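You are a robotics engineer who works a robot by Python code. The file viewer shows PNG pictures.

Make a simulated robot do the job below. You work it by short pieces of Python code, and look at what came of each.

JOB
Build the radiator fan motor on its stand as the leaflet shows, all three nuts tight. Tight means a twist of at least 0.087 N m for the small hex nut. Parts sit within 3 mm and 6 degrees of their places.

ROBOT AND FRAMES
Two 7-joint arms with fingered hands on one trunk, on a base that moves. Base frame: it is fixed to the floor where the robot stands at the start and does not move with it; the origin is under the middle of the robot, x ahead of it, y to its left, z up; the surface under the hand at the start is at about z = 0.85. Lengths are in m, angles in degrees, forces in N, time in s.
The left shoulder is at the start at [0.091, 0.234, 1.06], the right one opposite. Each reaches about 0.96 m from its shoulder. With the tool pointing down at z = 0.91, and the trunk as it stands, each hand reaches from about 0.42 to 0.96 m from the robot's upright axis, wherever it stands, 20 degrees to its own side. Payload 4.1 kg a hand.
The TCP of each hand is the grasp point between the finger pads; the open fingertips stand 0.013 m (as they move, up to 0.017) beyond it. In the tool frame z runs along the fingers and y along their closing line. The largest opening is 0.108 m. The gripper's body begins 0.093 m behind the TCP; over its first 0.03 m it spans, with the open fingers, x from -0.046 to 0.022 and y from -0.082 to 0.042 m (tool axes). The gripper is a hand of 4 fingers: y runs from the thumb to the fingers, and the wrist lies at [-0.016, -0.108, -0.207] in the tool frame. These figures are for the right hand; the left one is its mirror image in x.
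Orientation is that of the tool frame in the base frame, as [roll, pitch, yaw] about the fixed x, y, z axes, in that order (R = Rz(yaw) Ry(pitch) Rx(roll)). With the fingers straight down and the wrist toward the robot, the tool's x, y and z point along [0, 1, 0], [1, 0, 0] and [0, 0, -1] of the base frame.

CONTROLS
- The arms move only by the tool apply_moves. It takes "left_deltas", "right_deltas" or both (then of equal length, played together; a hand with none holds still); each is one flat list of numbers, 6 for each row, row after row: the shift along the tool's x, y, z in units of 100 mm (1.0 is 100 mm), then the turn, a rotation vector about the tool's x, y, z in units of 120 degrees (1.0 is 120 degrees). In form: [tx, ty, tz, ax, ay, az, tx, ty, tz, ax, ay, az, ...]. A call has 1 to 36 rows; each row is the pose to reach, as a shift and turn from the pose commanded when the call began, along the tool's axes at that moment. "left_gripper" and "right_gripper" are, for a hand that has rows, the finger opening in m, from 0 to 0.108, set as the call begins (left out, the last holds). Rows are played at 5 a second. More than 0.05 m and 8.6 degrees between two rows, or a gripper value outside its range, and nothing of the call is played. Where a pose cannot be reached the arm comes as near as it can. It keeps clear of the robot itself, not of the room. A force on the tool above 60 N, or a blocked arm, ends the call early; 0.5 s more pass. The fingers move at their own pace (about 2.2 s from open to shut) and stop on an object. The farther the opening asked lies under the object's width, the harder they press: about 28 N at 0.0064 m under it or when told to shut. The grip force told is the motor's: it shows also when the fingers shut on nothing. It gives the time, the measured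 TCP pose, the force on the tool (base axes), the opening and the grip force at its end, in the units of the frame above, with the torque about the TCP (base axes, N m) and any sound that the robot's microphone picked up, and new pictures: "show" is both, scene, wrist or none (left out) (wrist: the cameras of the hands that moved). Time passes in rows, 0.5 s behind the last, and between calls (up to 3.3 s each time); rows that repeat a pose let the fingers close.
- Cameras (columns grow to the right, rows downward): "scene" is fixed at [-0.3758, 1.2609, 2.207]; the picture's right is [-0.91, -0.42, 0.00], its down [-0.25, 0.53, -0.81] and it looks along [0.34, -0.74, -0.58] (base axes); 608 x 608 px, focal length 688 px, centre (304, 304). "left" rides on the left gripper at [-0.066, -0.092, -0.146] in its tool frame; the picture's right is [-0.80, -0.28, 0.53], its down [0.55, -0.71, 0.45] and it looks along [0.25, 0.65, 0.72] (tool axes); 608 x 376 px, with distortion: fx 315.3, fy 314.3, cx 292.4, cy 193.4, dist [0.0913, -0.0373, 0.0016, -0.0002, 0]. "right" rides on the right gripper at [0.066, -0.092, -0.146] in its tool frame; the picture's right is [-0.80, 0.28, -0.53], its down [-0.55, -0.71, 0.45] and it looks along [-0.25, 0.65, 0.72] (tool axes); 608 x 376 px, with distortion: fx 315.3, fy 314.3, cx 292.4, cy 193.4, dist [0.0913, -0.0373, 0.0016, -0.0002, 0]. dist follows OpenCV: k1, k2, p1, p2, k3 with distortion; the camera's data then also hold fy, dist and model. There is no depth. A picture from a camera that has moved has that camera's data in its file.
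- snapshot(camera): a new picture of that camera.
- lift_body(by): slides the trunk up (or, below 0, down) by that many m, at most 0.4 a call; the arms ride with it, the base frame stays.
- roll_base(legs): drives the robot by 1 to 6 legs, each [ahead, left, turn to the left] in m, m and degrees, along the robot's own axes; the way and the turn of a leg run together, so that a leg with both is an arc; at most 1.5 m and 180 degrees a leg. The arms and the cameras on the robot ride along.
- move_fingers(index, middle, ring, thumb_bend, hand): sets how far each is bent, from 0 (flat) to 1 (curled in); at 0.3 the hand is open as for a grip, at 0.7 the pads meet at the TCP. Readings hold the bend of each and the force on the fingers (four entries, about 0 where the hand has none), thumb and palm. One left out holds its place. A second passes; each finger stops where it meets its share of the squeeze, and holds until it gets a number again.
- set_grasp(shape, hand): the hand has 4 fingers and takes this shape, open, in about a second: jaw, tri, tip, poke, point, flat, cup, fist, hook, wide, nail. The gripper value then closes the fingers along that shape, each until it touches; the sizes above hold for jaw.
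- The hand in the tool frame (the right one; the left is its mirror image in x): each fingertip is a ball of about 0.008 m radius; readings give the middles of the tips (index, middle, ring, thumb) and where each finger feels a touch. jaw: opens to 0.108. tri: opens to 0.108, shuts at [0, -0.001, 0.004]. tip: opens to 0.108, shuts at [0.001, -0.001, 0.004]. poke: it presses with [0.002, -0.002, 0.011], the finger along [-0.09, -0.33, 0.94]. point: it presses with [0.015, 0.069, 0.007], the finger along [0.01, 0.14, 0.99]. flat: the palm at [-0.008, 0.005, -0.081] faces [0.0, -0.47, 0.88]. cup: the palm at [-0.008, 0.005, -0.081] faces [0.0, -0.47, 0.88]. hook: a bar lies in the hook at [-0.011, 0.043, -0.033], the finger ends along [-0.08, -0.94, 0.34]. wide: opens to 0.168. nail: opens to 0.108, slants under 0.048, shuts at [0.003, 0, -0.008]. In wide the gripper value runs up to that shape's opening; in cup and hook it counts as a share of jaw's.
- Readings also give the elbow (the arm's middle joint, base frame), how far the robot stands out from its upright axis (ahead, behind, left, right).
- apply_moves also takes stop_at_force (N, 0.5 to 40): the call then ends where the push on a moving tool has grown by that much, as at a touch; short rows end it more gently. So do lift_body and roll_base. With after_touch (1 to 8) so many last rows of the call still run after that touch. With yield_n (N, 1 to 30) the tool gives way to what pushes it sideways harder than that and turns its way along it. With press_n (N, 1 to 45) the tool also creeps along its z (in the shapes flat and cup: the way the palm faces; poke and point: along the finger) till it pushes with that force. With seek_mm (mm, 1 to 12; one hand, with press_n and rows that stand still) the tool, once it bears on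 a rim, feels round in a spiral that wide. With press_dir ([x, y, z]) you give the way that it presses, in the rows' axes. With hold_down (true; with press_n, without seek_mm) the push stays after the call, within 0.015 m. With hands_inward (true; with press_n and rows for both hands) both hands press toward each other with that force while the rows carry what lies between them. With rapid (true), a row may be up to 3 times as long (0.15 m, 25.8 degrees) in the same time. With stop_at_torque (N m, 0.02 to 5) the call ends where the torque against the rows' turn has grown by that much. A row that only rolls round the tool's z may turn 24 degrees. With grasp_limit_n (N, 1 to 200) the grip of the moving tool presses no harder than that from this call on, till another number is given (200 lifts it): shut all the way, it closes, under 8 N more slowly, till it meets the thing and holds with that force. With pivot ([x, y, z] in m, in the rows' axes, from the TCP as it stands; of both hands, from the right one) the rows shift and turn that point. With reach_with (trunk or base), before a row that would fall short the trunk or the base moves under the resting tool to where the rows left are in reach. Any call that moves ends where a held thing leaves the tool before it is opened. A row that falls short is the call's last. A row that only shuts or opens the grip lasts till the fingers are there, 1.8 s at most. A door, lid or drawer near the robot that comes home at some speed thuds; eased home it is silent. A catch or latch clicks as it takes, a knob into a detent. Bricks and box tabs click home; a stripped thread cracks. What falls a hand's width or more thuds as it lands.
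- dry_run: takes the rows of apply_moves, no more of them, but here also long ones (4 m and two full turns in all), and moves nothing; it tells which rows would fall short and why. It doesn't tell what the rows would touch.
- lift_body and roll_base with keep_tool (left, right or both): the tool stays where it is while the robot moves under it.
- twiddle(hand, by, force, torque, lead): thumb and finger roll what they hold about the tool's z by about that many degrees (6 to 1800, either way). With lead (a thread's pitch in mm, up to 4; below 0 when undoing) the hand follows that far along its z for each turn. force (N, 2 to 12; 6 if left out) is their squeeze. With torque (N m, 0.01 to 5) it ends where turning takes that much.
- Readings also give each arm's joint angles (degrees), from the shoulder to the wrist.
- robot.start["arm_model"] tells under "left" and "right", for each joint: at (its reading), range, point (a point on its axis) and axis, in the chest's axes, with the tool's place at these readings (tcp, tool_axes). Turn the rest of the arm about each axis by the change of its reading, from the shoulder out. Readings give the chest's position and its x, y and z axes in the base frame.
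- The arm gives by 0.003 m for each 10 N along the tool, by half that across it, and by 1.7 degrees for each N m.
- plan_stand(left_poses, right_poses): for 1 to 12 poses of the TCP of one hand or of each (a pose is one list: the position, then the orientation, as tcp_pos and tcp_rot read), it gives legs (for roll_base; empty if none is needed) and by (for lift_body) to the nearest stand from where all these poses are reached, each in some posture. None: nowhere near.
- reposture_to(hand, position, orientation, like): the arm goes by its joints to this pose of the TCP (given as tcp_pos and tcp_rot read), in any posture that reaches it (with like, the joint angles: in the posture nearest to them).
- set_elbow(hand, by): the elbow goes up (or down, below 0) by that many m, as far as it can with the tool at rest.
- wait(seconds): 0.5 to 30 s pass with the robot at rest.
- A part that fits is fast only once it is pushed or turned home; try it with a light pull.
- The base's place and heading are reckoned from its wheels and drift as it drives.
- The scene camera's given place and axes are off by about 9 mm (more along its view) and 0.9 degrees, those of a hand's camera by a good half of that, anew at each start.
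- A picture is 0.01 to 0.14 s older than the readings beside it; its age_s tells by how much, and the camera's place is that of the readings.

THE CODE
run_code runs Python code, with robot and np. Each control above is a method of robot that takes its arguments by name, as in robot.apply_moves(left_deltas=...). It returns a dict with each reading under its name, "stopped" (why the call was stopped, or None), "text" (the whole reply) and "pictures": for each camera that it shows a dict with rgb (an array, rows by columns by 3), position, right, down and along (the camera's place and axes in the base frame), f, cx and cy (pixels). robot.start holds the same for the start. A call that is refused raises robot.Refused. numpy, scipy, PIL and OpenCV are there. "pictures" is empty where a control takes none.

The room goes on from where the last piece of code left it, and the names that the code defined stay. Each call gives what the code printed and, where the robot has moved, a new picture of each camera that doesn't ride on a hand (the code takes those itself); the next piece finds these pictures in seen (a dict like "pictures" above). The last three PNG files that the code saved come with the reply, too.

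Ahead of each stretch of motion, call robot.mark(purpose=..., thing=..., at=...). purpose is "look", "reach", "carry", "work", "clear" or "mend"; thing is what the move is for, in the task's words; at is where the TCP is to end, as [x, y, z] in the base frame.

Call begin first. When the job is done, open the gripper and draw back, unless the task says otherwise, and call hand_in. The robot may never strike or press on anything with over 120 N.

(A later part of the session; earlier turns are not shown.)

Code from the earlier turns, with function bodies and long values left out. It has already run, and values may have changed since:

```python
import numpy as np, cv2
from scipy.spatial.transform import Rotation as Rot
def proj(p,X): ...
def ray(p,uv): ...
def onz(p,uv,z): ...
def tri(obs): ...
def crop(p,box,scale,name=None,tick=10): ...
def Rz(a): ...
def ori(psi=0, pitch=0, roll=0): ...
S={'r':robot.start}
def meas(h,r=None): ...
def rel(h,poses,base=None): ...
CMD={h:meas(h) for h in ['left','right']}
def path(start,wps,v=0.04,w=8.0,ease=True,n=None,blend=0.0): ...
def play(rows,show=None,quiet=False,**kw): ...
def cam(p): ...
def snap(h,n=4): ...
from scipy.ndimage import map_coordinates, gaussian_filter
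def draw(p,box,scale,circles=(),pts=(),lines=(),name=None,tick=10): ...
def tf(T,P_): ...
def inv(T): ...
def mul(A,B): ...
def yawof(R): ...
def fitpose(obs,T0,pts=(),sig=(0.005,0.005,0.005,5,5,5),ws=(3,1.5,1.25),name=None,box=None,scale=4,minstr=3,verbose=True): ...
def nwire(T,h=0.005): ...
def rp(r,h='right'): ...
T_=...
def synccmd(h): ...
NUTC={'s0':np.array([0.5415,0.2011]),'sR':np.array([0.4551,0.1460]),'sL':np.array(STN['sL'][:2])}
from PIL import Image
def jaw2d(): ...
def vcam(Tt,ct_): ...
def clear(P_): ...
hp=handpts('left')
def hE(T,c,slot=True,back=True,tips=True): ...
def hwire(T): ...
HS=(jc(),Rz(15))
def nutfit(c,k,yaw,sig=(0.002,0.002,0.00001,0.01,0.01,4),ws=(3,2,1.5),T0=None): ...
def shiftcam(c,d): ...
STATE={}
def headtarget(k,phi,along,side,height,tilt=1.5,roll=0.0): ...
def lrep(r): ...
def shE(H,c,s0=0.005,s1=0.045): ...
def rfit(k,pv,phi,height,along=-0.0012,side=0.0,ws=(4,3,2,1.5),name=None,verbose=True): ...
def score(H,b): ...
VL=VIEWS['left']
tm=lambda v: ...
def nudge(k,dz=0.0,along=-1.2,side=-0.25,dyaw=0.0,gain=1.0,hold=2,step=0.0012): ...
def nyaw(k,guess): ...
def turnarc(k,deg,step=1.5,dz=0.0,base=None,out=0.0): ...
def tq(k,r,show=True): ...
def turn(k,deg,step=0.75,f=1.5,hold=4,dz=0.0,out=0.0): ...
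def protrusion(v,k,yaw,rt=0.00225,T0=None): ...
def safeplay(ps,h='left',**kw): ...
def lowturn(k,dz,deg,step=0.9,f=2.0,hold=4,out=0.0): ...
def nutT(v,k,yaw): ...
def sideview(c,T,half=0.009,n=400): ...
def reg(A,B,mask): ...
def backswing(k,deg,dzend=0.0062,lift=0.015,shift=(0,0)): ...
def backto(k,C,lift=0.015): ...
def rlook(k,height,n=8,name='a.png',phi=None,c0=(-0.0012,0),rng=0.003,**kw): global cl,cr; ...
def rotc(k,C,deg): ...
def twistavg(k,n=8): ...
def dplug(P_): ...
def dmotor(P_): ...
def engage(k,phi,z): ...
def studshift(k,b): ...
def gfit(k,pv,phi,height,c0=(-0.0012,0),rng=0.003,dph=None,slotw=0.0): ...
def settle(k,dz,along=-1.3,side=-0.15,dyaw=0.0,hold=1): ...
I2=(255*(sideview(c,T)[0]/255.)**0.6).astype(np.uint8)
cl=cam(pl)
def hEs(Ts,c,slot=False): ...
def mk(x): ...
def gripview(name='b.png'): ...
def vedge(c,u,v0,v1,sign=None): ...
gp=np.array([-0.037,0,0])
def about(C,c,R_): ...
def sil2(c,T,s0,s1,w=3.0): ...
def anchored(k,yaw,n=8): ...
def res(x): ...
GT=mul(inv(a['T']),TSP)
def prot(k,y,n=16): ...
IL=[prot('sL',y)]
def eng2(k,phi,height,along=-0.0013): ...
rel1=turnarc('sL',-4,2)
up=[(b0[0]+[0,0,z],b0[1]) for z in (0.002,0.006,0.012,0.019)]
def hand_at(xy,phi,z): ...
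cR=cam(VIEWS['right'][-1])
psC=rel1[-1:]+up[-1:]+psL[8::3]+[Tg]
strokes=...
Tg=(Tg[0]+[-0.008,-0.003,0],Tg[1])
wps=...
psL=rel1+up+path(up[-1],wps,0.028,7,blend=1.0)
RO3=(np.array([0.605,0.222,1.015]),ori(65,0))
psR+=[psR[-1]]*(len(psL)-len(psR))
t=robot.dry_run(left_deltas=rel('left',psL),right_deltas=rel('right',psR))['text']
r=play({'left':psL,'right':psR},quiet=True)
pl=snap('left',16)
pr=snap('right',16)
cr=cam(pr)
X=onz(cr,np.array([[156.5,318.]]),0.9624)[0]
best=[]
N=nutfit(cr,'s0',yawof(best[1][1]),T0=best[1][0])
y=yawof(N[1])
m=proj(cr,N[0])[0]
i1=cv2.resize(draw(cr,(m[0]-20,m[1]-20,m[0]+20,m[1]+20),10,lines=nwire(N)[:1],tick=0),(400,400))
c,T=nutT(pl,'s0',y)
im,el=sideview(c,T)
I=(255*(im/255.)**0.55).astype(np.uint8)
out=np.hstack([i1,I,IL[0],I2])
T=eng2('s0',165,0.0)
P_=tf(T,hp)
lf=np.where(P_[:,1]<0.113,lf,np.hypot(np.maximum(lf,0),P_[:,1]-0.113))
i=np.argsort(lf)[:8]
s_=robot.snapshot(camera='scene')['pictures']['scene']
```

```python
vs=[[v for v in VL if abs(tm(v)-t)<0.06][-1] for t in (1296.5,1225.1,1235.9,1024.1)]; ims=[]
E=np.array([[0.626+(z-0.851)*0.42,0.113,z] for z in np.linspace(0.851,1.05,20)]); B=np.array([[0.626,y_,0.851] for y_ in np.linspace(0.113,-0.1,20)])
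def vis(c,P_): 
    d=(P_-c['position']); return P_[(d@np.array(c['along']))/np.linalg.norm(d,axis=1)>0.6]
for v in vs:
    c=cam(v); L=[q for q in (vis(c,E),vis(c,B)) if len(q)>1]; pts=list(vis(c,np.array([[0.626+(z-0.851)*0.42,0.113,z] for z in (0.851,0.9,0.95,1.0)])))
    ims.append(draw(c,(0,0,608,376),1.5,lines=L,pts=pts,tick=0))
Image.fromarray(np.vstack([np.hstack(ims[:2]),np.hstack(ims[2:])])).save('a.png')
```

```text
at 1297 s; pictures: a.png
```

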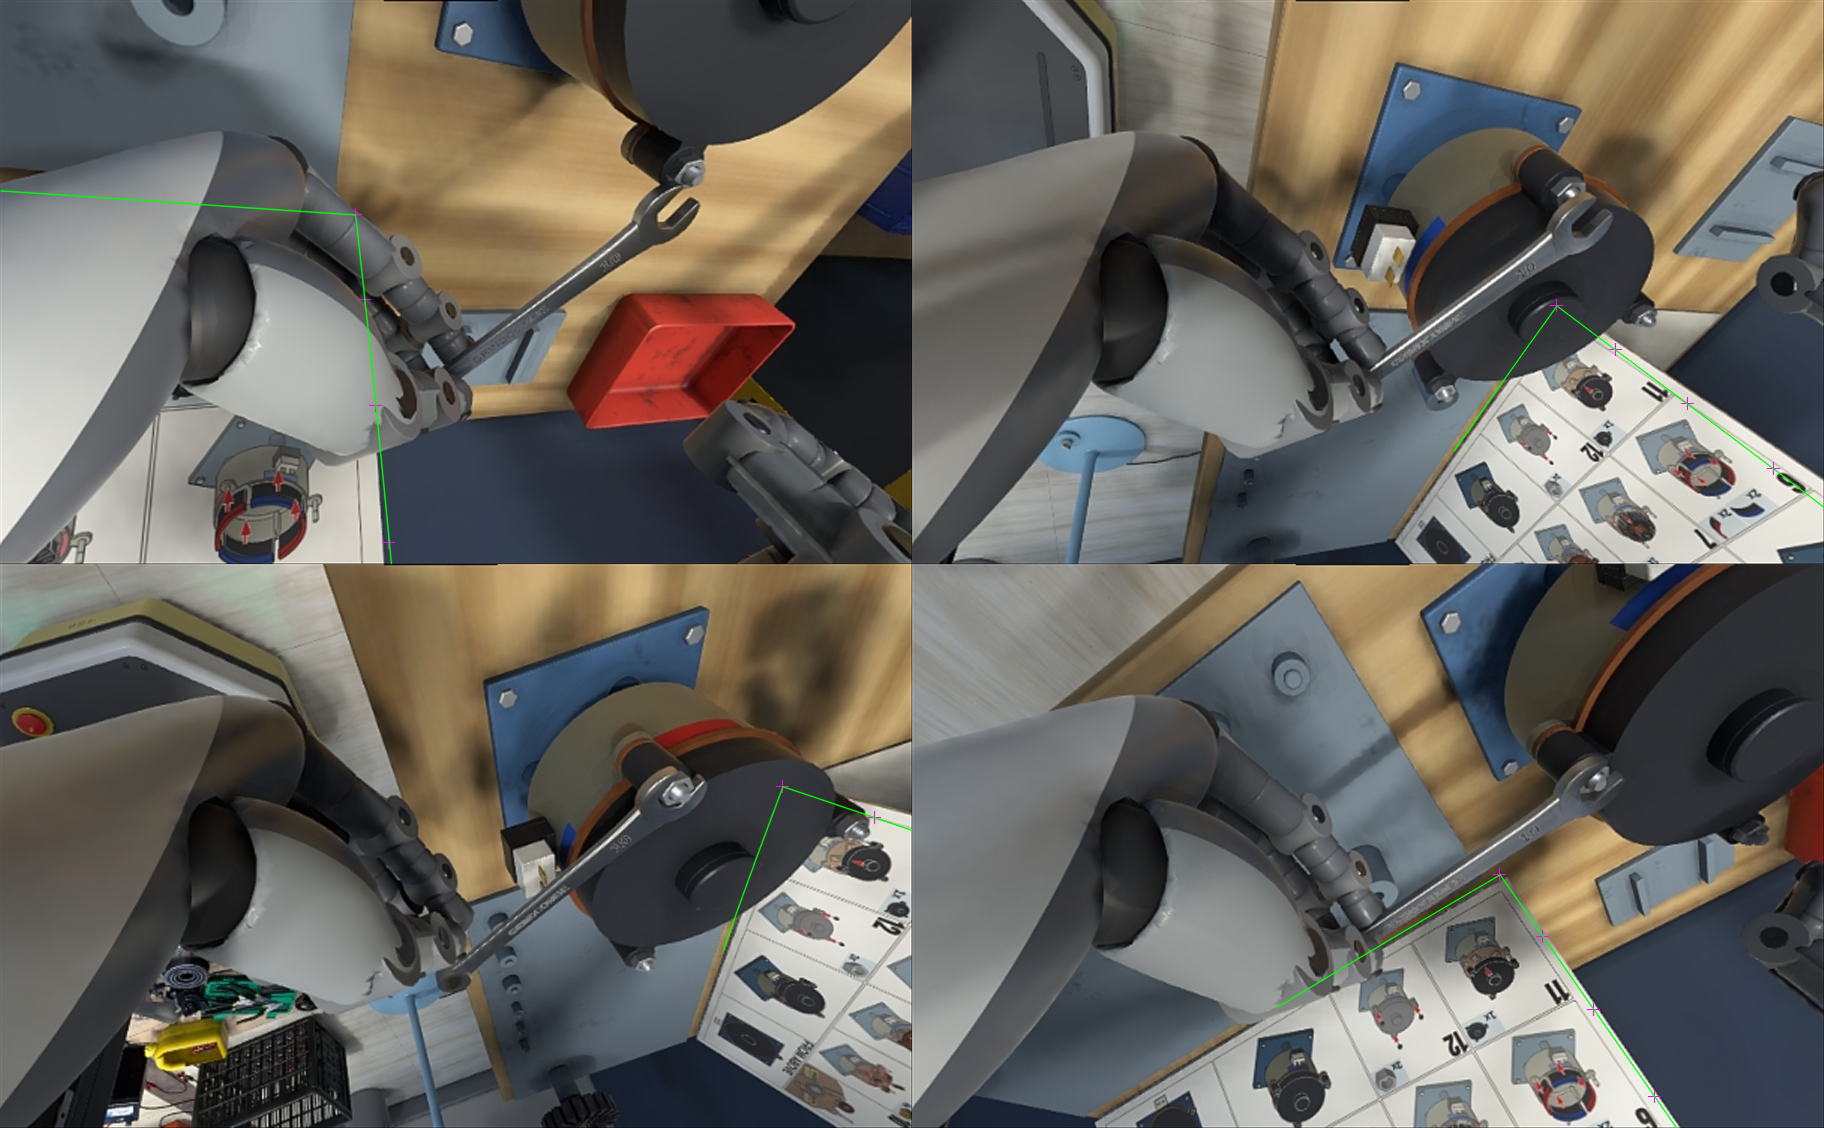

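```python
ctr=np.r_[NUTC['s0'],0.9624]; a=shiftcam(cam(pl),ctr-T_[0]) if False else None
c,TN=nutT(pl,'s0',21); a=shiftcam(cam(pl),ctr-TN[0]); Hh=mul(mul(a['T'],GT),HS); ph=yawof(Hh[1]); q=(Hh[0]-np.r_[NUTC['s0'],0.9599])@Rz(ph)*1000; print('by left cam + grip: slot %.1f'%ph,q.round(1))
H=rlook('s0',q[2]/1000,c0=(q[0]/1000,q[1]/1000),rng=0.004)
a['rgb']=(255*(a['rgb']/255.)**0.6).astype(np.uint8); Image.fromarray(draw(a,(400,95,490,180),8,lines=hwire(Hh)[:1]+[l for l in hwire(H)[:1]],tick=0)).save('b.png')
```

```text
by left cam + grip: slot 153.8 [-11.6   4.   13.5]
slot (by hand) 154.1 along -11.50 side 3.51 (assumed height 13.5)
at 1297 s; pictures: a.png, b.png
```

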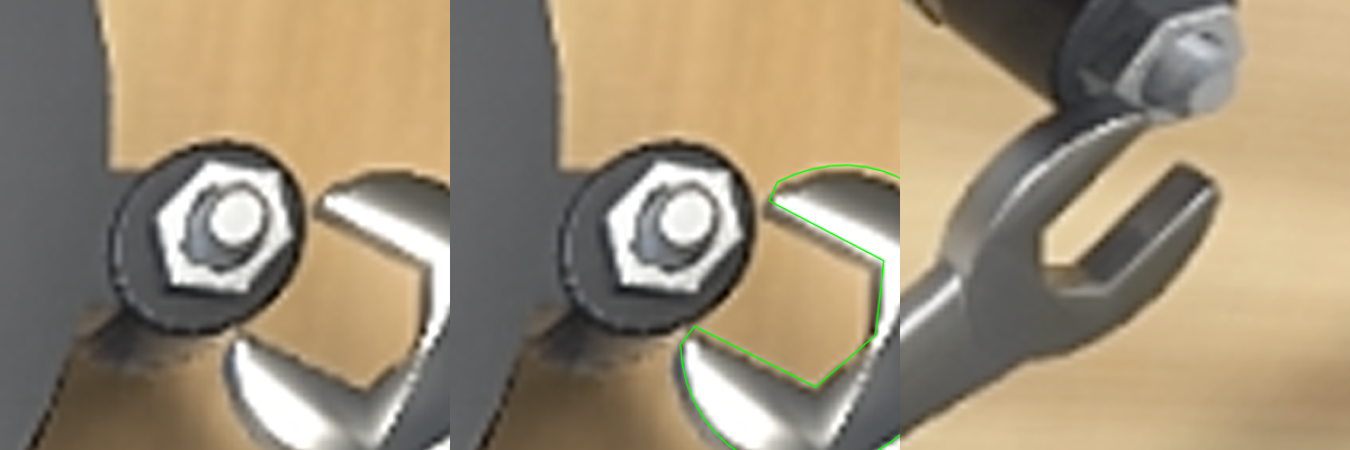

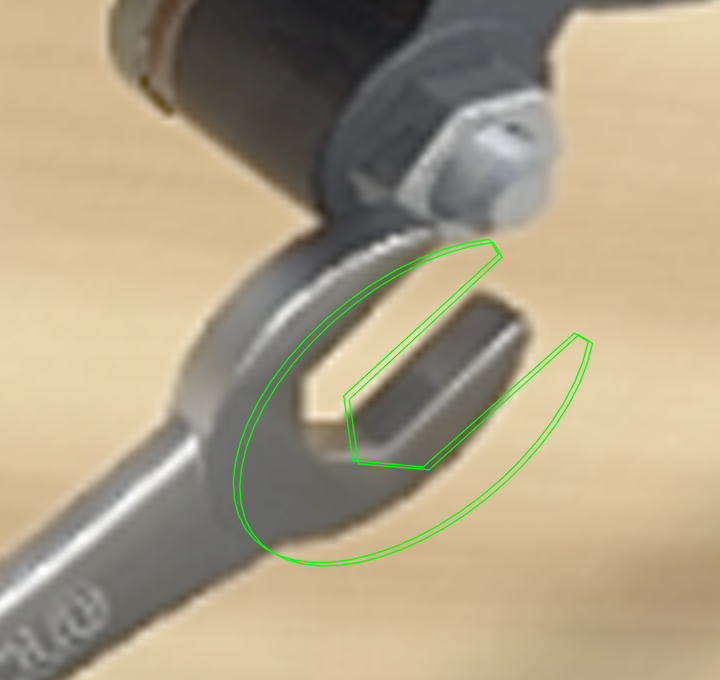

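```python
def jfit(k,a,b,H0,name='b.png'):
    H=H0
    for it in range(2): H=fitpose([(a,hE(H,a,True)+shE(H,a,-0.025,0.03)),(b,hE(H,b,True))],H,sig=(0.002,0.002,0.003,3,3,2),ws=(2.5,1.5) if it==0 else (1.25,),minstr=4,verbose=False)
    ph=yawof(H[1]); q=(H[0]-np.r_[NUTC[k],0.9599])@Rz(ph)*1000; print('slot %.1f'%ph,q.round(2),'pitch/roll',Rot.from_matrix(H[1]).as_euler('ZYX',degrees=True)[1:].round(1))
    ims=[]
    for c in (a,b):
        m=proj(c,H[0])[0]; ims.append(cv2.resize(draw(c,(m[0]-45,m[1]-40,m[0]+35,m[1]+40),7,lines=hwire(H)[:1],tick=0),(560,560)))
    Image.fromarray(np.hstack(ims)).save(name); return H
b=STATE['b']; H=jfit('s0',a,b,headtarget('s0',154,-0.012,0.0023,0.0085,2.5,0))
GT=mul(inv(a['T']),mul(H,inv(HS))); print('shaft in tool',(tf(GT,gp)[0]*1000).round(1),'jaw',(mul(GT,HS)[0]*1000).round(1))
```

```text
slot 152.0 [-12.49   2.45   9.58] pitch/roll [3.8 0.3]
shaft in tool [-0.6 -3.8 -0.8] jaw [-98.9   8.4   2.4]
at 1297 s; pictures: b.png
```

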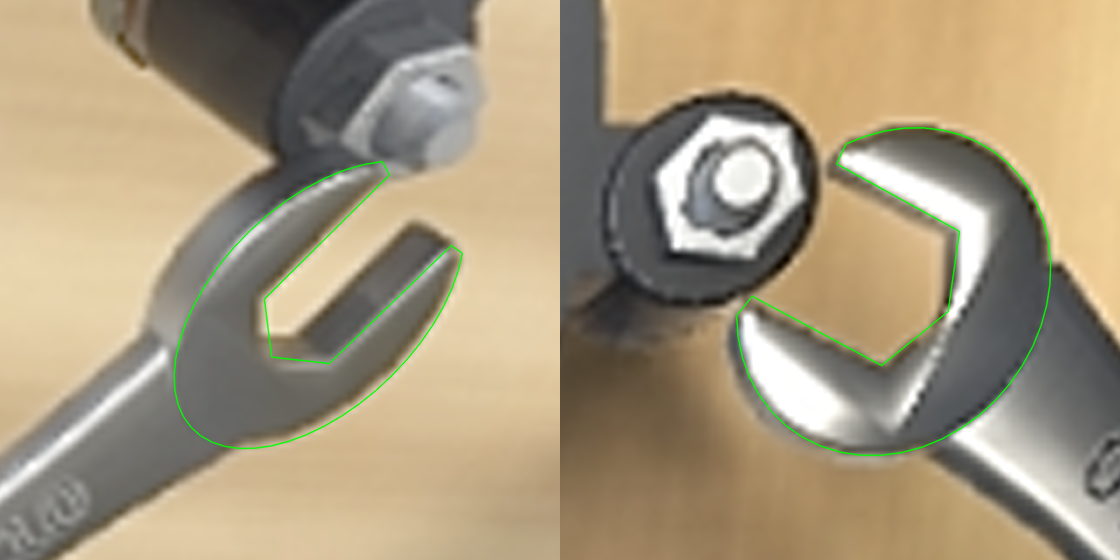

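```python
Hnow=headtarget('s0',153.3,-0.0125,0.0024,0.0094,2.8,0)
def cmdto(Ht,Hn,C=None): return mul(mul(Ht,inv(Hn)),C or CMD['left'])
W=[cmdto(headtarget('s0',ph,al,sd,hh,2.8,0),Hnow) for ph,al,sd,hh in ((160,-0.007,0.0007,0.0105),(167,-0.002,0,0.0095),(169,-0.0013,0,0.0068))]
ps=path(CMD['left'],W,0.005,3,blend=0.4); ps+=[ps[-1]]; print(len(ps),ps[-1][0])
robot.mark(purpose='work',thing='spanner on third hex nut',at=[float(x) for x in ps[-1][0]])
r=safeplay(ps,stop_at_force=2.5); print(r['left_joint angles'])
if r['stopped']: synccmd('left')
H=rlook('s0',0.006)
```

```text
9 [0.63080298 0.15425377 0.97011298]
t 1299.6 stop None p [0.6315, 0.1548, 0.9706] track [0.7 0.5 0.5] F [-0.1, 0.3, -0.3] mean None T [-0.02, -0.01, -0.01] gf 13.8 ff [8.0, 6.5, 0.0, 0.0, 14.0, 0.0]
[35.8, 1.4, -33.2, 65.8, -24.8, -104.9, -84.4]
slot (by hand) 170.2 along -4.30 side -3.05 (assumed height 6.0)
at 1300 s; pictures: scene, a.png
```

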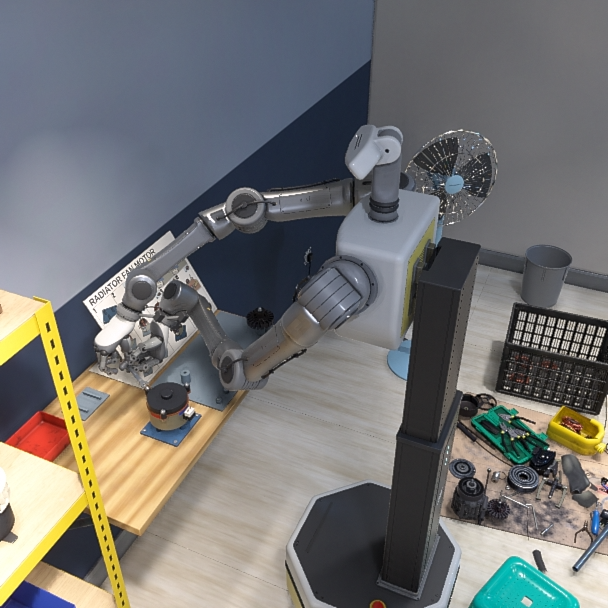

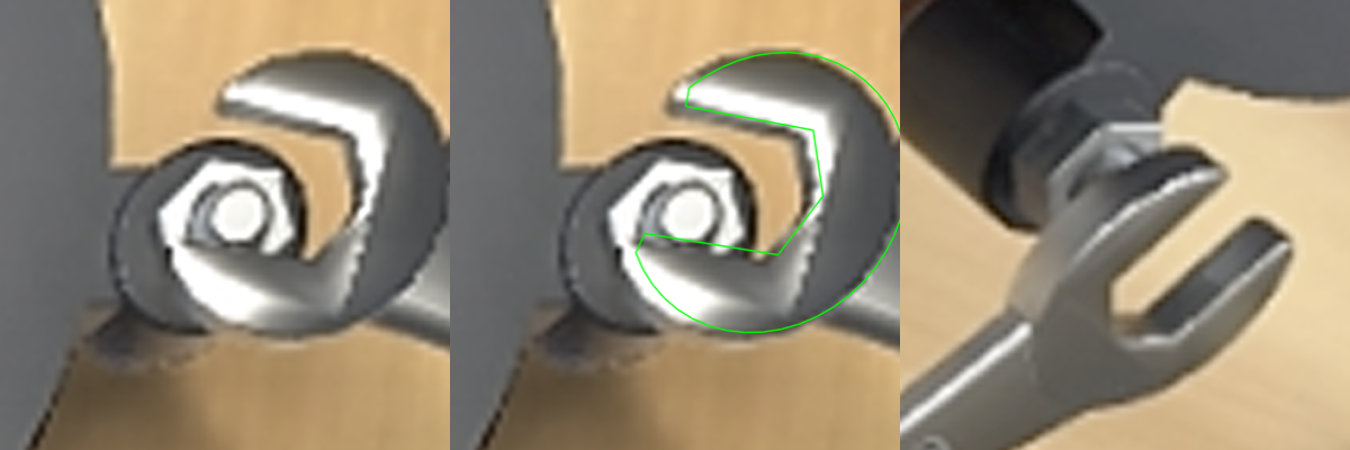

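```python
def jlook(k,yaw,H0,hs=(0.004,0.006,0.008,0.010,0.012)):
    global a,b
    ctr=np.r_[NUTC[k],0.9624]; pl=snap('left',10); c,TN=nutT(pl,k,yaw); a=shiftcam(cam(pl),ctr-TN[0]); a['rgb']=(255*(a['rgb']/255.)**0.6).astype(np.uint8); print('nut in left',TN[0].round(4),round(yawof(TN[1]),1))
    b=STATE['b']; o=b['position']-H0[0]; best=[]
    g=cv2.GaussianBlur(a['rgb'].astype(np.float32),(0,0),0.6)
    def sc(H):
        s=0
        for ed in hE(H,a,True):
            uv=proj(a,tf(H,ed['P'])); t=proj(a,tf(H,ed['P']+ed['T']))-uv; t/=np.linalg.norm(t,axis=1,keepdims=True); n=np.c_[-t[:,1],t[:,0]]
            f=lambda q:np.stack([map_coordinates(g[...,j],[q[:,1],q[:,0]],order=1) for j in range(3)],1); s+=np.minimum(np.abs(f(uv+0.8*n)-f(uv-0.8*n)).mean(1),30).sum()
        return s
    Hs=[(H0[0]+o/o[2]*(0.9599+h_-H0[0][2]),H0[1]) for h_ in np.arange(-0.001,0.016,0.0003)]
    return jfit(k,a,b,max(Hs,key=sc))
H=jlook('s0',21,headtarget('s0',169.5,-0.0038,-0.003,0.006,2,0))
G_=mul(inv(a['T']),mul(H,inv(HS))); print('shaft in tool',(tf(G_,gp)[0]*1000).round(1),'jaw',(mul(G_,HS)[0]*1000).round(1)); print(S['r'].get('left_touch'),S['r']['left_tcp_rot'])
```

```text
nut in left [0.54   0.1995 0.9624] 20.6
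slot 172.3 [-2.64 -1.69 11.35] pitch/roll [-0.7  1.6]
shaft in tool [-0.5 -1.3  9.8] jaw [-99.3   4.9   5. ]
[[-0.0108, 0.0005, 0.0037], [0.009, -0.0008, 0.004], None, [-0.001, -0.0035, 0.004]] [-96.1, 3.5, -24.8]
at 1300 s; pictures: b.png
```

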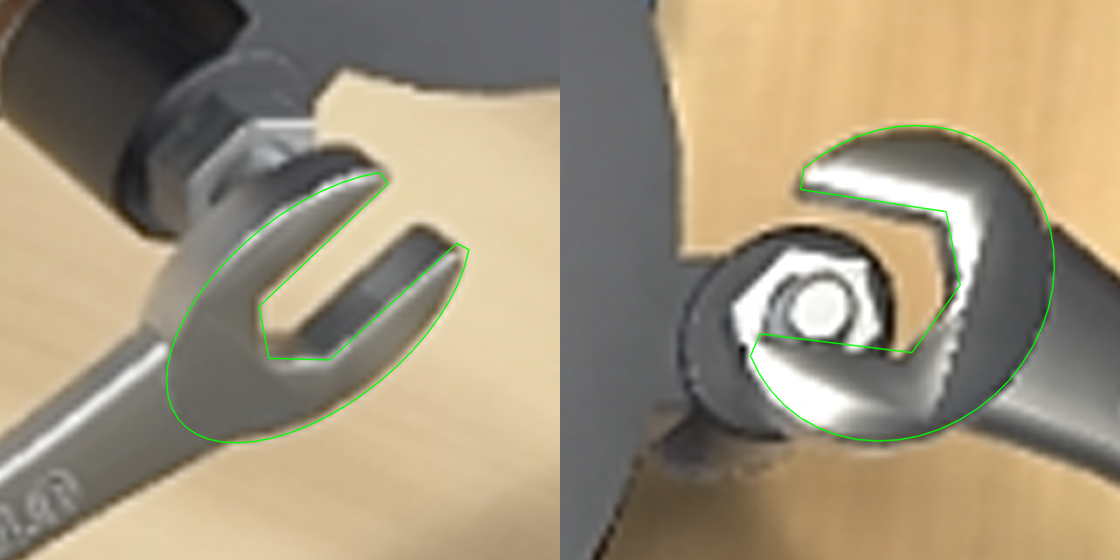

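```python
STATE['rel']=(np.array([-2.6,-1.7,11.3]),171)
r=settle('s0',-0.0058,along=-1.3,side=0.0)
H=rlook('s0',0.0055); H=jlook('s0',21,H)
```

```text
moved [-1.5 -1.5  0. ]
t 1301.3 stop None p [0.6306, 0.1535, 0.9649] track [1.3 0.7 0.6] F [1.0, 0.1, -0.4] mean None T [-0.01, 0.03, -0.02] gf 13.8 ff [6.9, 6.0, 0.1, 0.0, 12.9, 0.1]
slot (by hand) 170.1 along -2.46 side -0.18 (assumed height 5.5)
nut in left [0.5427 0.2025 0.9624] 17.8
slot 179.2 [-3.52 -0.21  1.98] pitch/roll [-9.5  4.6]
at 1301 s; pictures: scene, a.png, b.png
```

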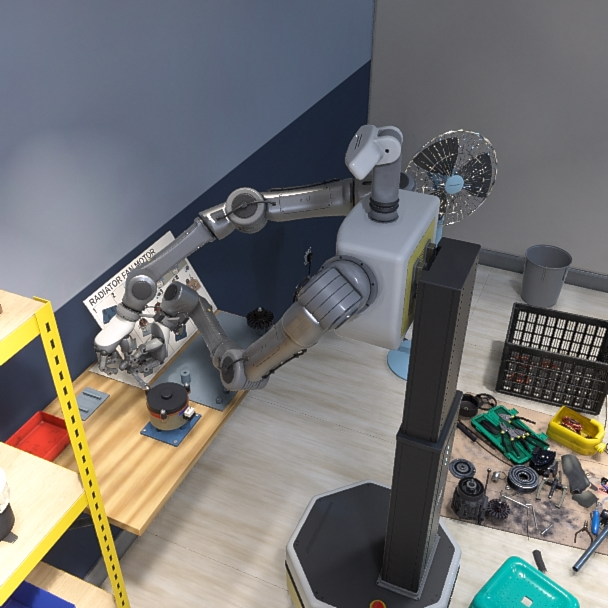

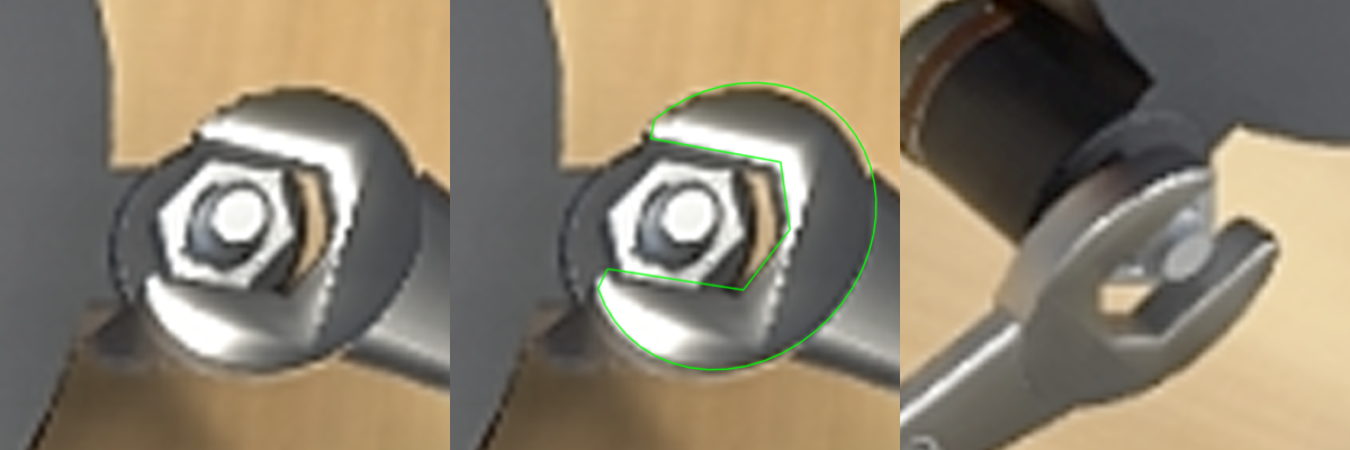

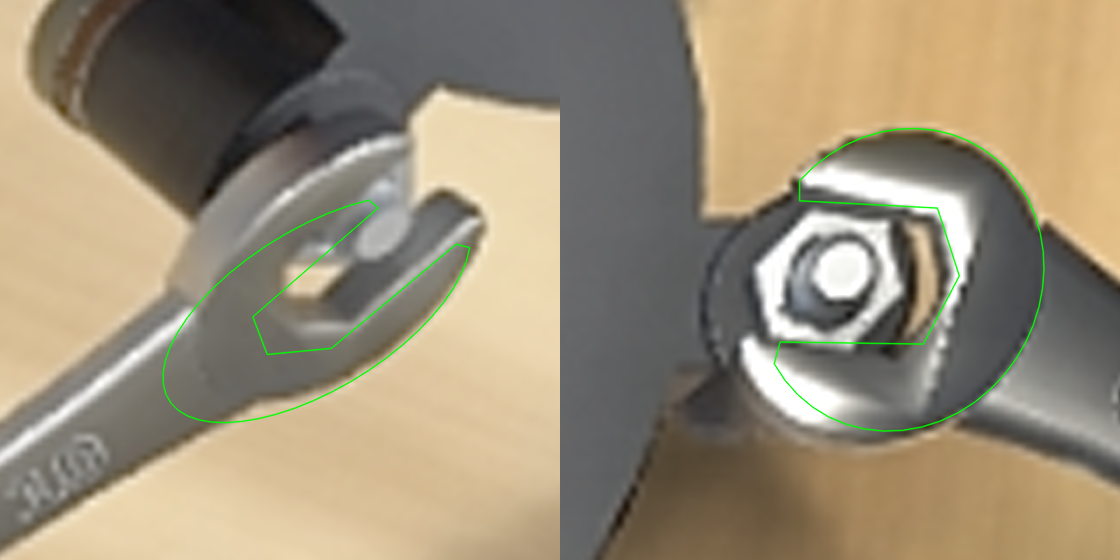

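```python
H=rlook('s0',0.0047)
print(CMD['left'][0], S['r']['left_tcp_pos'], S['r']['left_tcp_rot'])
```

```text
slot (by hand) 170.1 along -2.64 side -0.38 (assumed height 4.7)
[0.62925305 0.15277807 0.96431298] [0.6306, 0.1535, 0.9649] [-96.1, 3.5, -24.9]
at 1301 s; pictures: a.png
```

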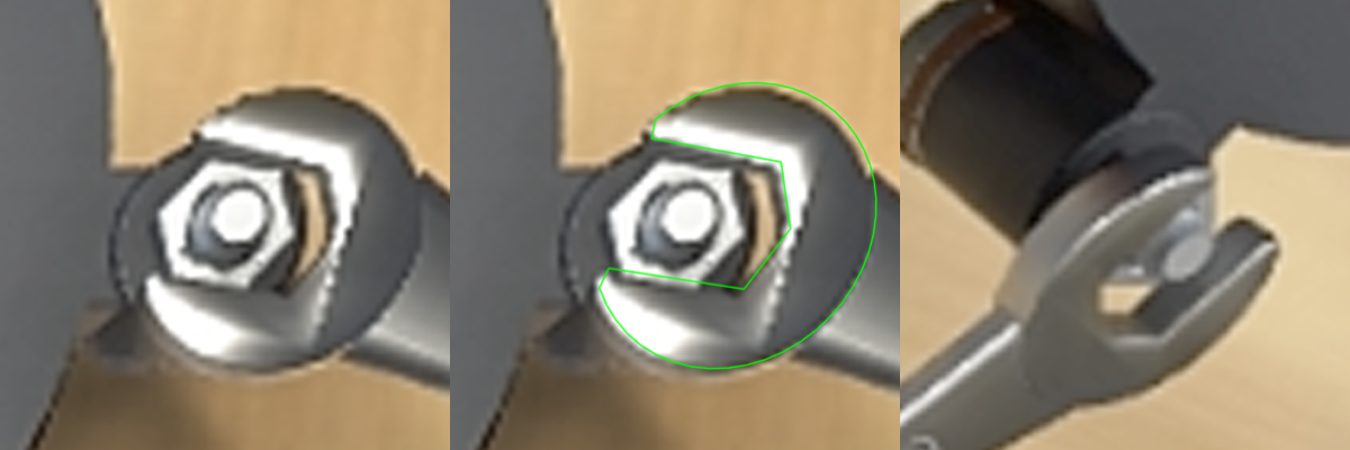

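```python
robot.mark(purpose='reach',thing='hex nut with the spanner',at=[0.629,0.153,0.961])
r=nudge('s0',dz=-0.003,along=-1.4,side=-0.25)
H=rlook('s0',0.0027)
```

```text
moved [-1.2  0.1 -3. ]
t 1303.0 stop None p [0.6286, 0.1533, 0.9625] track [0.6 0.4 1.2] F [-1.0, -0.4, 0.3] mean [0.08, -0.27, -0.05] T [0.0, -0.03, -0.03] gf 13.8 ff [6.6, 6.5, 0.1, 0.0, 13.0, 0.0]
slot (by hand) 170.0 along -0.62 side 1.33 (assumed height 2.7)
at 1303 s; pictures: scene, a.png
```

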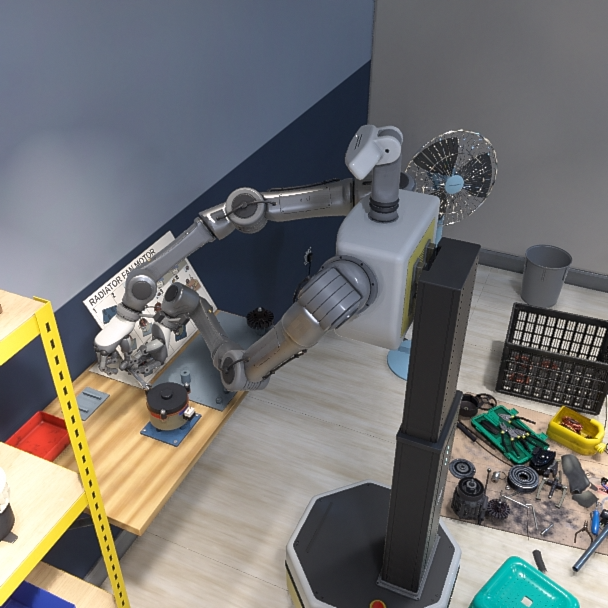

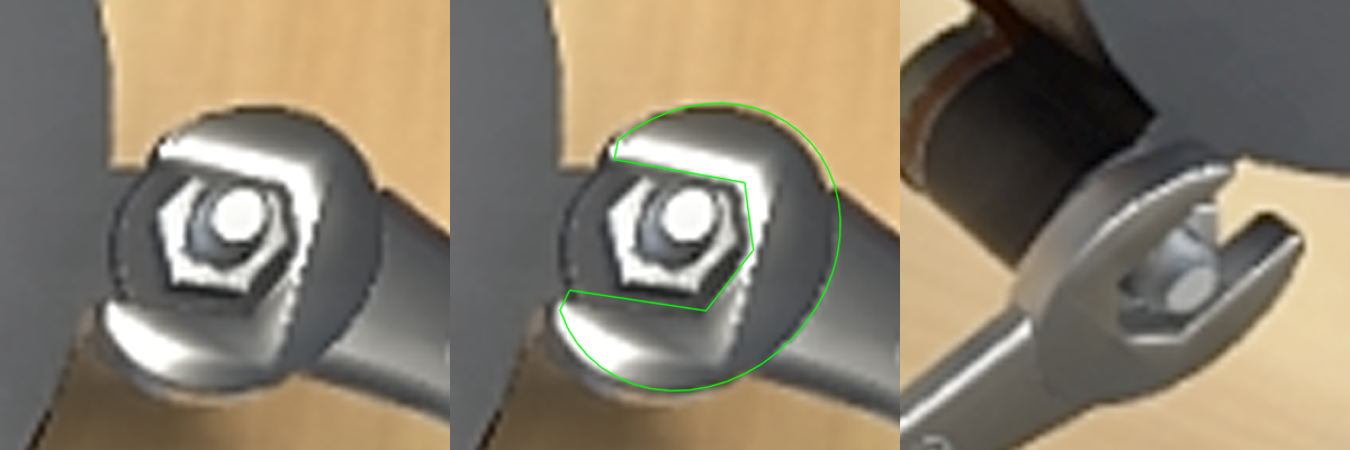

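```python
r=nudge('s0',dz=-0.0003,along=-1.0,side=-0.05,step=0.0008)
H=rlook('s0',0.0027)
```

```text
moved [ 0.6  1.3 -0.3]
t 1304.5 stop None p [0.6287, 0.1537, 0.962] track [ 0.1 -0.5  1. ] F [-0.1, -0.8, 0.1] mean [-0.05, -0.17, -0.04] T [-0.02, -0.02, -0.01] gf 14.3 ff [6.6, 6.4, 0.0, 0.0, 13.1, 0.0]
slot (by hand) 170.1 along -0.77 side 1.35 (assumed height 2.7)
at 1305 s; pictures: scene, a.png
```

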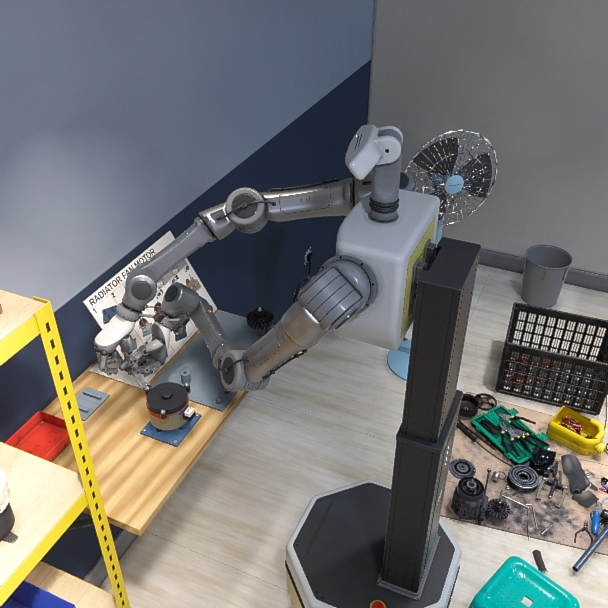

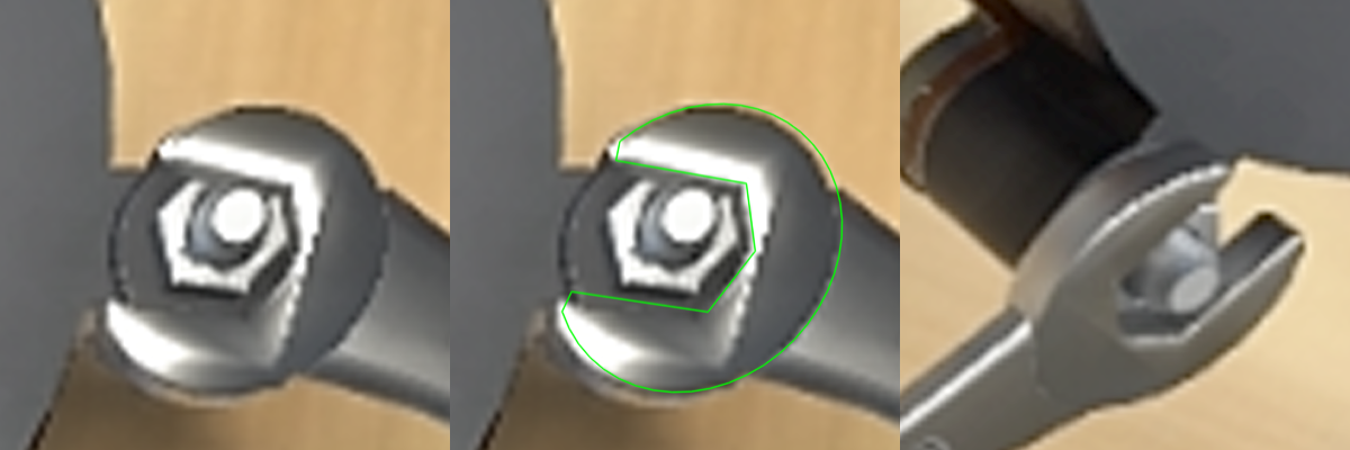

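```python
r=nudge('s0',dz=0.0,along=-1.0,side=0.1,step=0.0008)
H=rlook('s0',0.0027)
```

```text
moved [0.4 1.2 0. ]
t 1306.0 stop None p [0.629, 0.1547, 0.9613] track [-0.1 -0.6  0.3] F [0.6, -0.5, -0.3] mean [0.19, -0.2, -0.25] T [-0.03, 0.0, 0.01] gf 14.2 ff [6.9, 6.4, 0.1, 0.1, 13.2, 0.0]
slot (by hand) 170.0 along -0.30 side 0.72 (assumed height 2.7)
at 1306 s; pictures: scene, a.png
```

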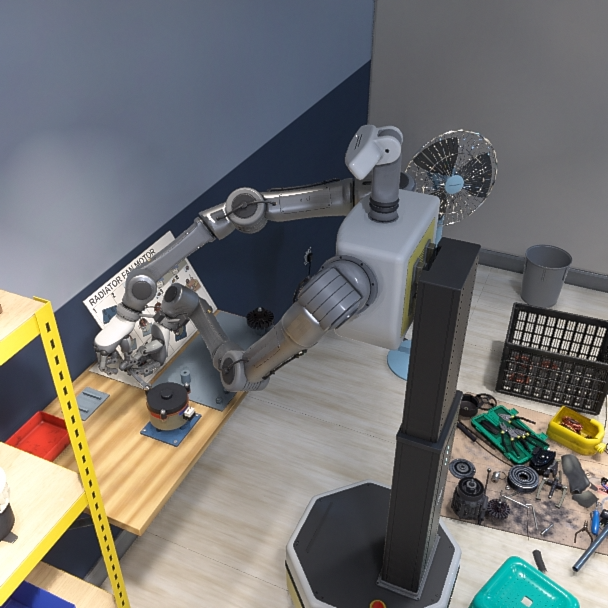

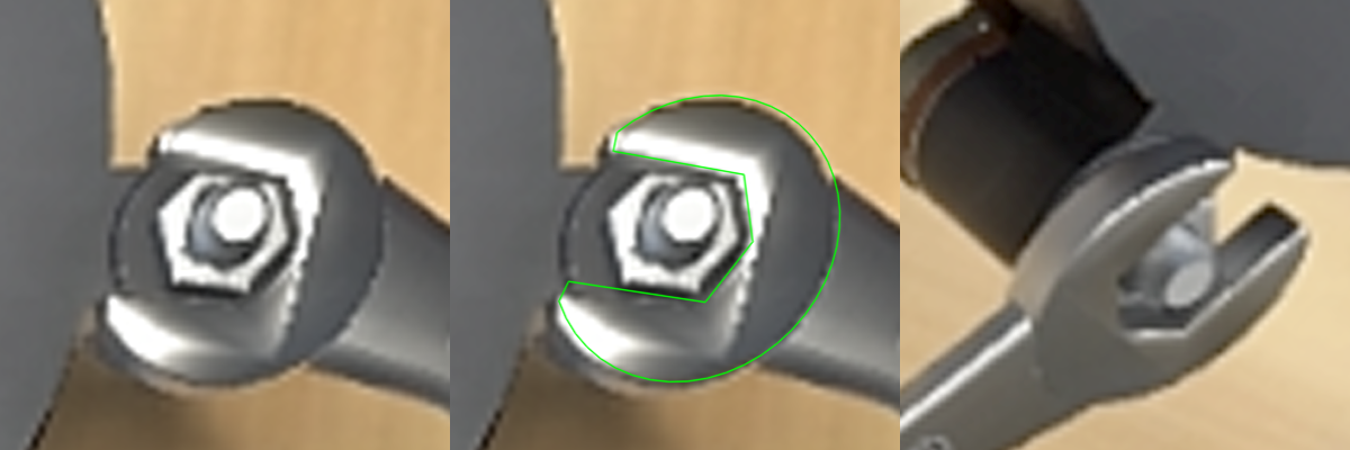

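```python
r=nudge('s0',dz=0.0,along=-0.9,side=-0.2,step=0.0008)
H=rlook('s0',0.0027)
```

```text
moved [0.7 0.8 0. ]
t 1307.5 stop None p [0.6295, 0.1549, 0.961] track [-0.3 -1.2 -0. ] F [-0.9, -0.5, 0.2] mean [-0.05, -0.1, -0.26] T [0.02, -0.01, 0.02] gf 13.7 ff [6.9, 7.0, 0.0, 0.0, 13.4, 0.0]
slot (by hand) 170.0 along -0.52 side -1.31 (assumed height 2.7)
at 1308 s; pictures: scene, a.png
```

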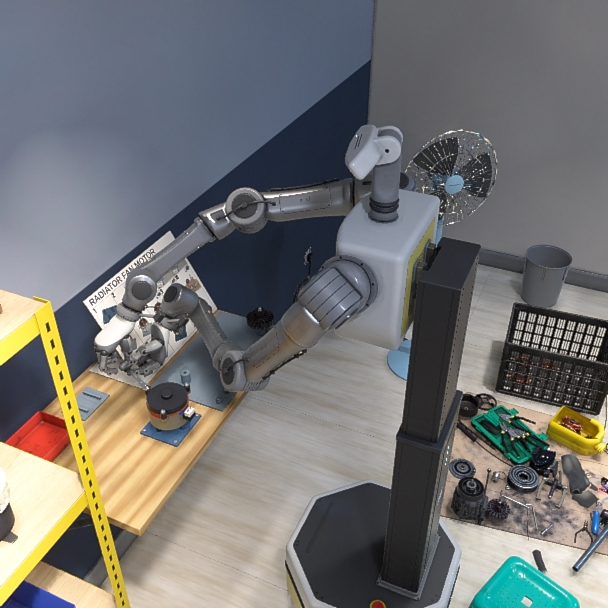

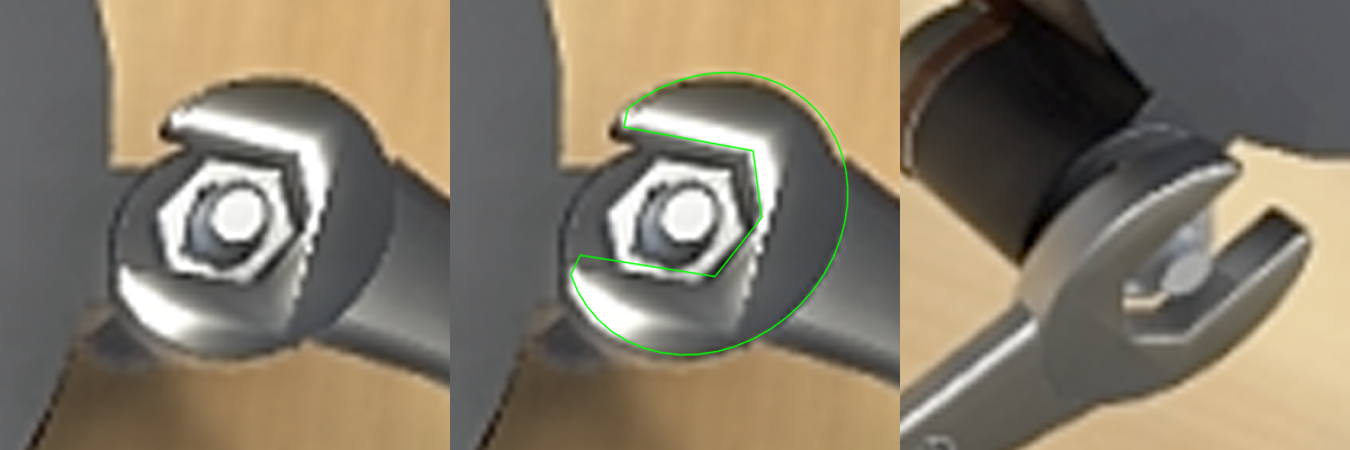

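```python
b=STATE['b']; ctr=np.r_[NUTC['s0'],0.9624]
m=proj(b,ctr)[0]; print(m, proj(cl,ctr))
i0=crop(b,(m[0]-45,m[1]-45,m[0]+45,m[1]+45),7,None,10)
m=proj(cl,ctr)[0]
c2=dict(cl); c2['rgb']=(255*(cl['rgb']/255.)**0.7).astype(np.uint8)
i1=crop(c2,(m[0]-30,m[1]-30,m[0]+30,m[1]+30),10.5,None,5)
print(i0.shape,i1.shape)
h=min(i0.shape[0],i1.shape[0]); Image.fromarray(np.hstack([i0[:h],i1[:h]])).save('a.png')
```

```text
[155.88325359 318.20474378] [[451.61645813 147.53839787]]
(630, 630, 3) (630, 630, 3)
at 1308 s; pictures: a.png
```

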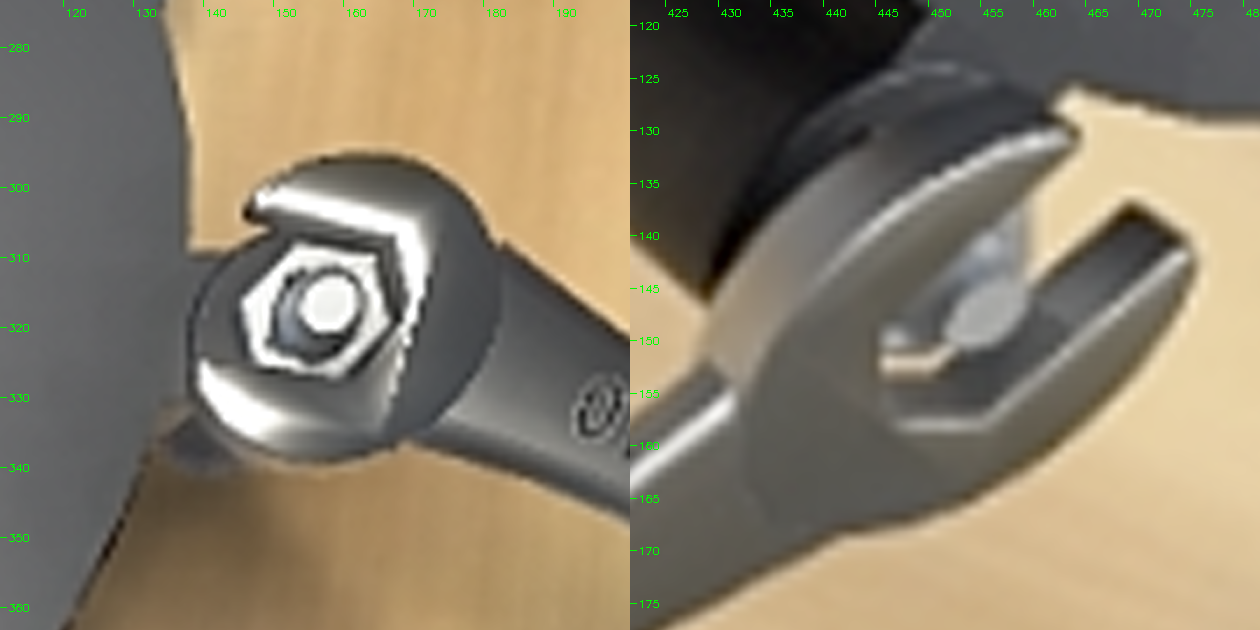

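```python
b=STATE['b']
for z in (0.964,0.965,0.966,0.967,0.968): print(z,proj(b,np.r_[NUTC['s0'],z]).round(1))
ST=np.r_[NUTC['s0'],0.9655]
def fixcam(c,uv,X):
    d=ray(c,uv)[0]; t=(X-c['position'])@d; return shiftcam(c,X-(c['position']+t*d))
aL=fixcam(cl,np.array([455.7,147.3]),ST); bR=fixcam(b,np.array([157.4,316.3]),ST)
for nm,ul,ur in (('tip top',(474.5,142),(147.8,301.3)),('tip bottom',(469.7,137.2),(146,304)),('corner top',(455.3,158),(169.3,305.5)),('apex top',(447,157.6),(171.3,315.5))):
    X,e=tri([(aL,np.array(ul)),(bR,np.array(ur))]); print(nm,(Rz(-170)@(X-np.r_[NUTC['s0'],0.9599])*1000).round(1),e)
print(jaw2d()*1000)
```

```text
0.964 [[156.6 317.7]]
0.965 [[157.  317.3]]
0.966 [[157.4 317. ]]
0.967 [[157.8 316.6]]
0.968 [[158.3 316.3]]
tip top [ 7.1 -6.5  5.8] [array([ 0., -0.]), array([ 0., -0.])]
tip bottom [ 7.4 -5.7  2.5] [array([-0.2,  0.4]), array([-0.4,  0. ])]
corner top [-4.  -6.3  5.5] [array([-0.4,  0.7]), array([-0.7,  0. ])]
apex top [-6.4 -1.4  5.7] [array([-0.6,  0.9]), array([-1.,  0.])]
[[67.69586596  8.63460771]
 [57.84342253  5.99465345]
 [56.24648949  0.13155659]
 [60.56102251 -4.14756772]
 [70.41346594 -1.50761346]
 [70.72636261 -2.19094312]
 [69.59326999 -4.62086809]
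 [67.90598301 -6.70449399]
 [65.76474093 -8.31803563]
 [63.29675184 -9.36563484]
 [60.64863539 -9.78505528]
 [57.97771233 -9.55137979]
 [55.44265832 -8.67849069]
 [53.19407722 -7.21824506]
 [51.36555399 -5.25739396]
 [50.06571853 -2.91242871]
 [49.37179217 -0.3226603 ]
 [49.32500008  2.35805691]
 [49.9281221   4.97046539]
 [51.14532763  7.35936575]
 [52.90430426  9.38283689]
 [55.10055374 10.92066734]
 [57.60360008 11.8814968 ]
 [60.26474093 12.20824381]
 [62.92588178 11.8814968 ]
 [65.42892812 10.92066734]
 [67.6251776   9.38283689]
 [67.69586596  8.63460771]]
at 1308 s; pictures: none, as the robot has not moved
```

```python
STATE['rel']=(np.array([-0.9,-1.1,4.1]),170.0)
r=nudge('s0',dz=-0.0012,along=-1.1,side=0.3,step=0.0004)
H=rlook('s0',0.0027)
```

```text
moved [-0.  -1.4 -1.2]
t 1309.7 stop None p [0.6301, 0.1552, 0.96] track [0.3 0.5 0.2] F [0.4, -0.2, -0.5] mean [-0.02, 0.17, -0.42] T [-0.01, 0.02, -0.01] gf 14.6 ff [6.8, 7.1, 0.1, 0.0, 13.5, 0.1]
slot (by hand) 170.0 along -0.86 side -1.19 (assumed height 2.7)
at 1310 s; pictures: scene, a.png
```

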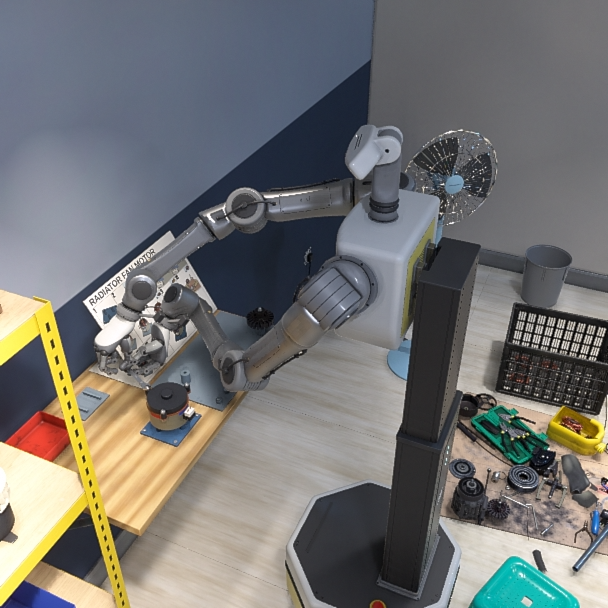

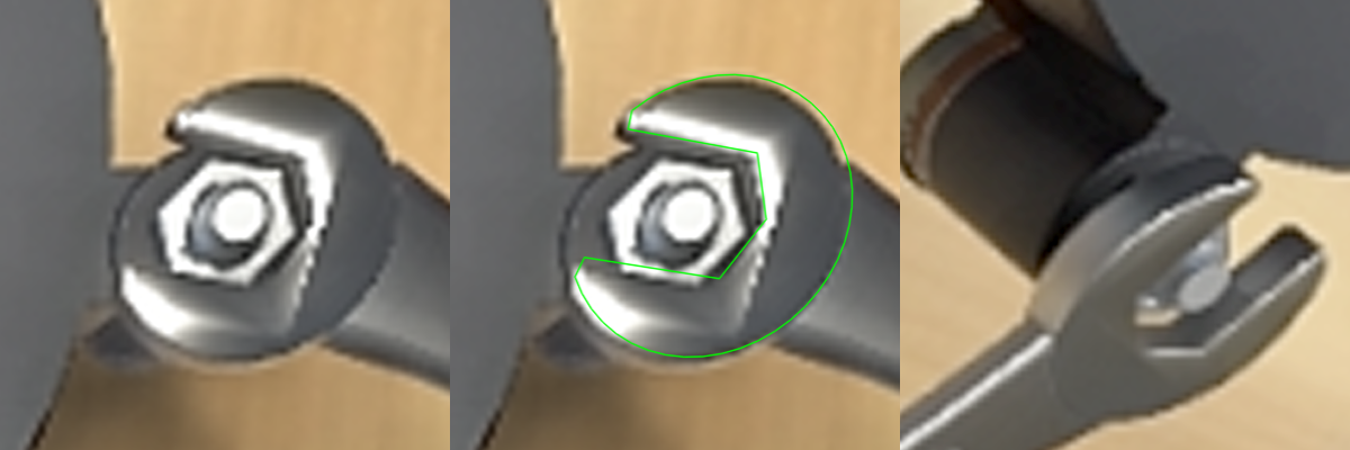

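```python
STATE['rel']=(np.array([-1.1,-1.0,4.1]),170.0)
r=nudge('s0',dz=0.0,along=-1.1,side=0.0,step=0.0003)
H=rlook('s0',0.0027)
```

```text
moved [-0.2 -1.   0. ]
t 1311.7 stop None p [0.6287, 0.1541, 0.9609] track [-0.9  0.4  1.1] F [-0.6, 0.5, 0.5] mean [0.15, 0.16, 0.0] T [0.02, 0.0, 0.0] gf 14.2 ff [6.7, 7.0, 0.1, 0.1, 13.6, 0.0]
slot (by hand) 170.0 along -1.05 side -0.69 (assumed height 2.7)
at 1312 s; pictures: scene, a.png
```

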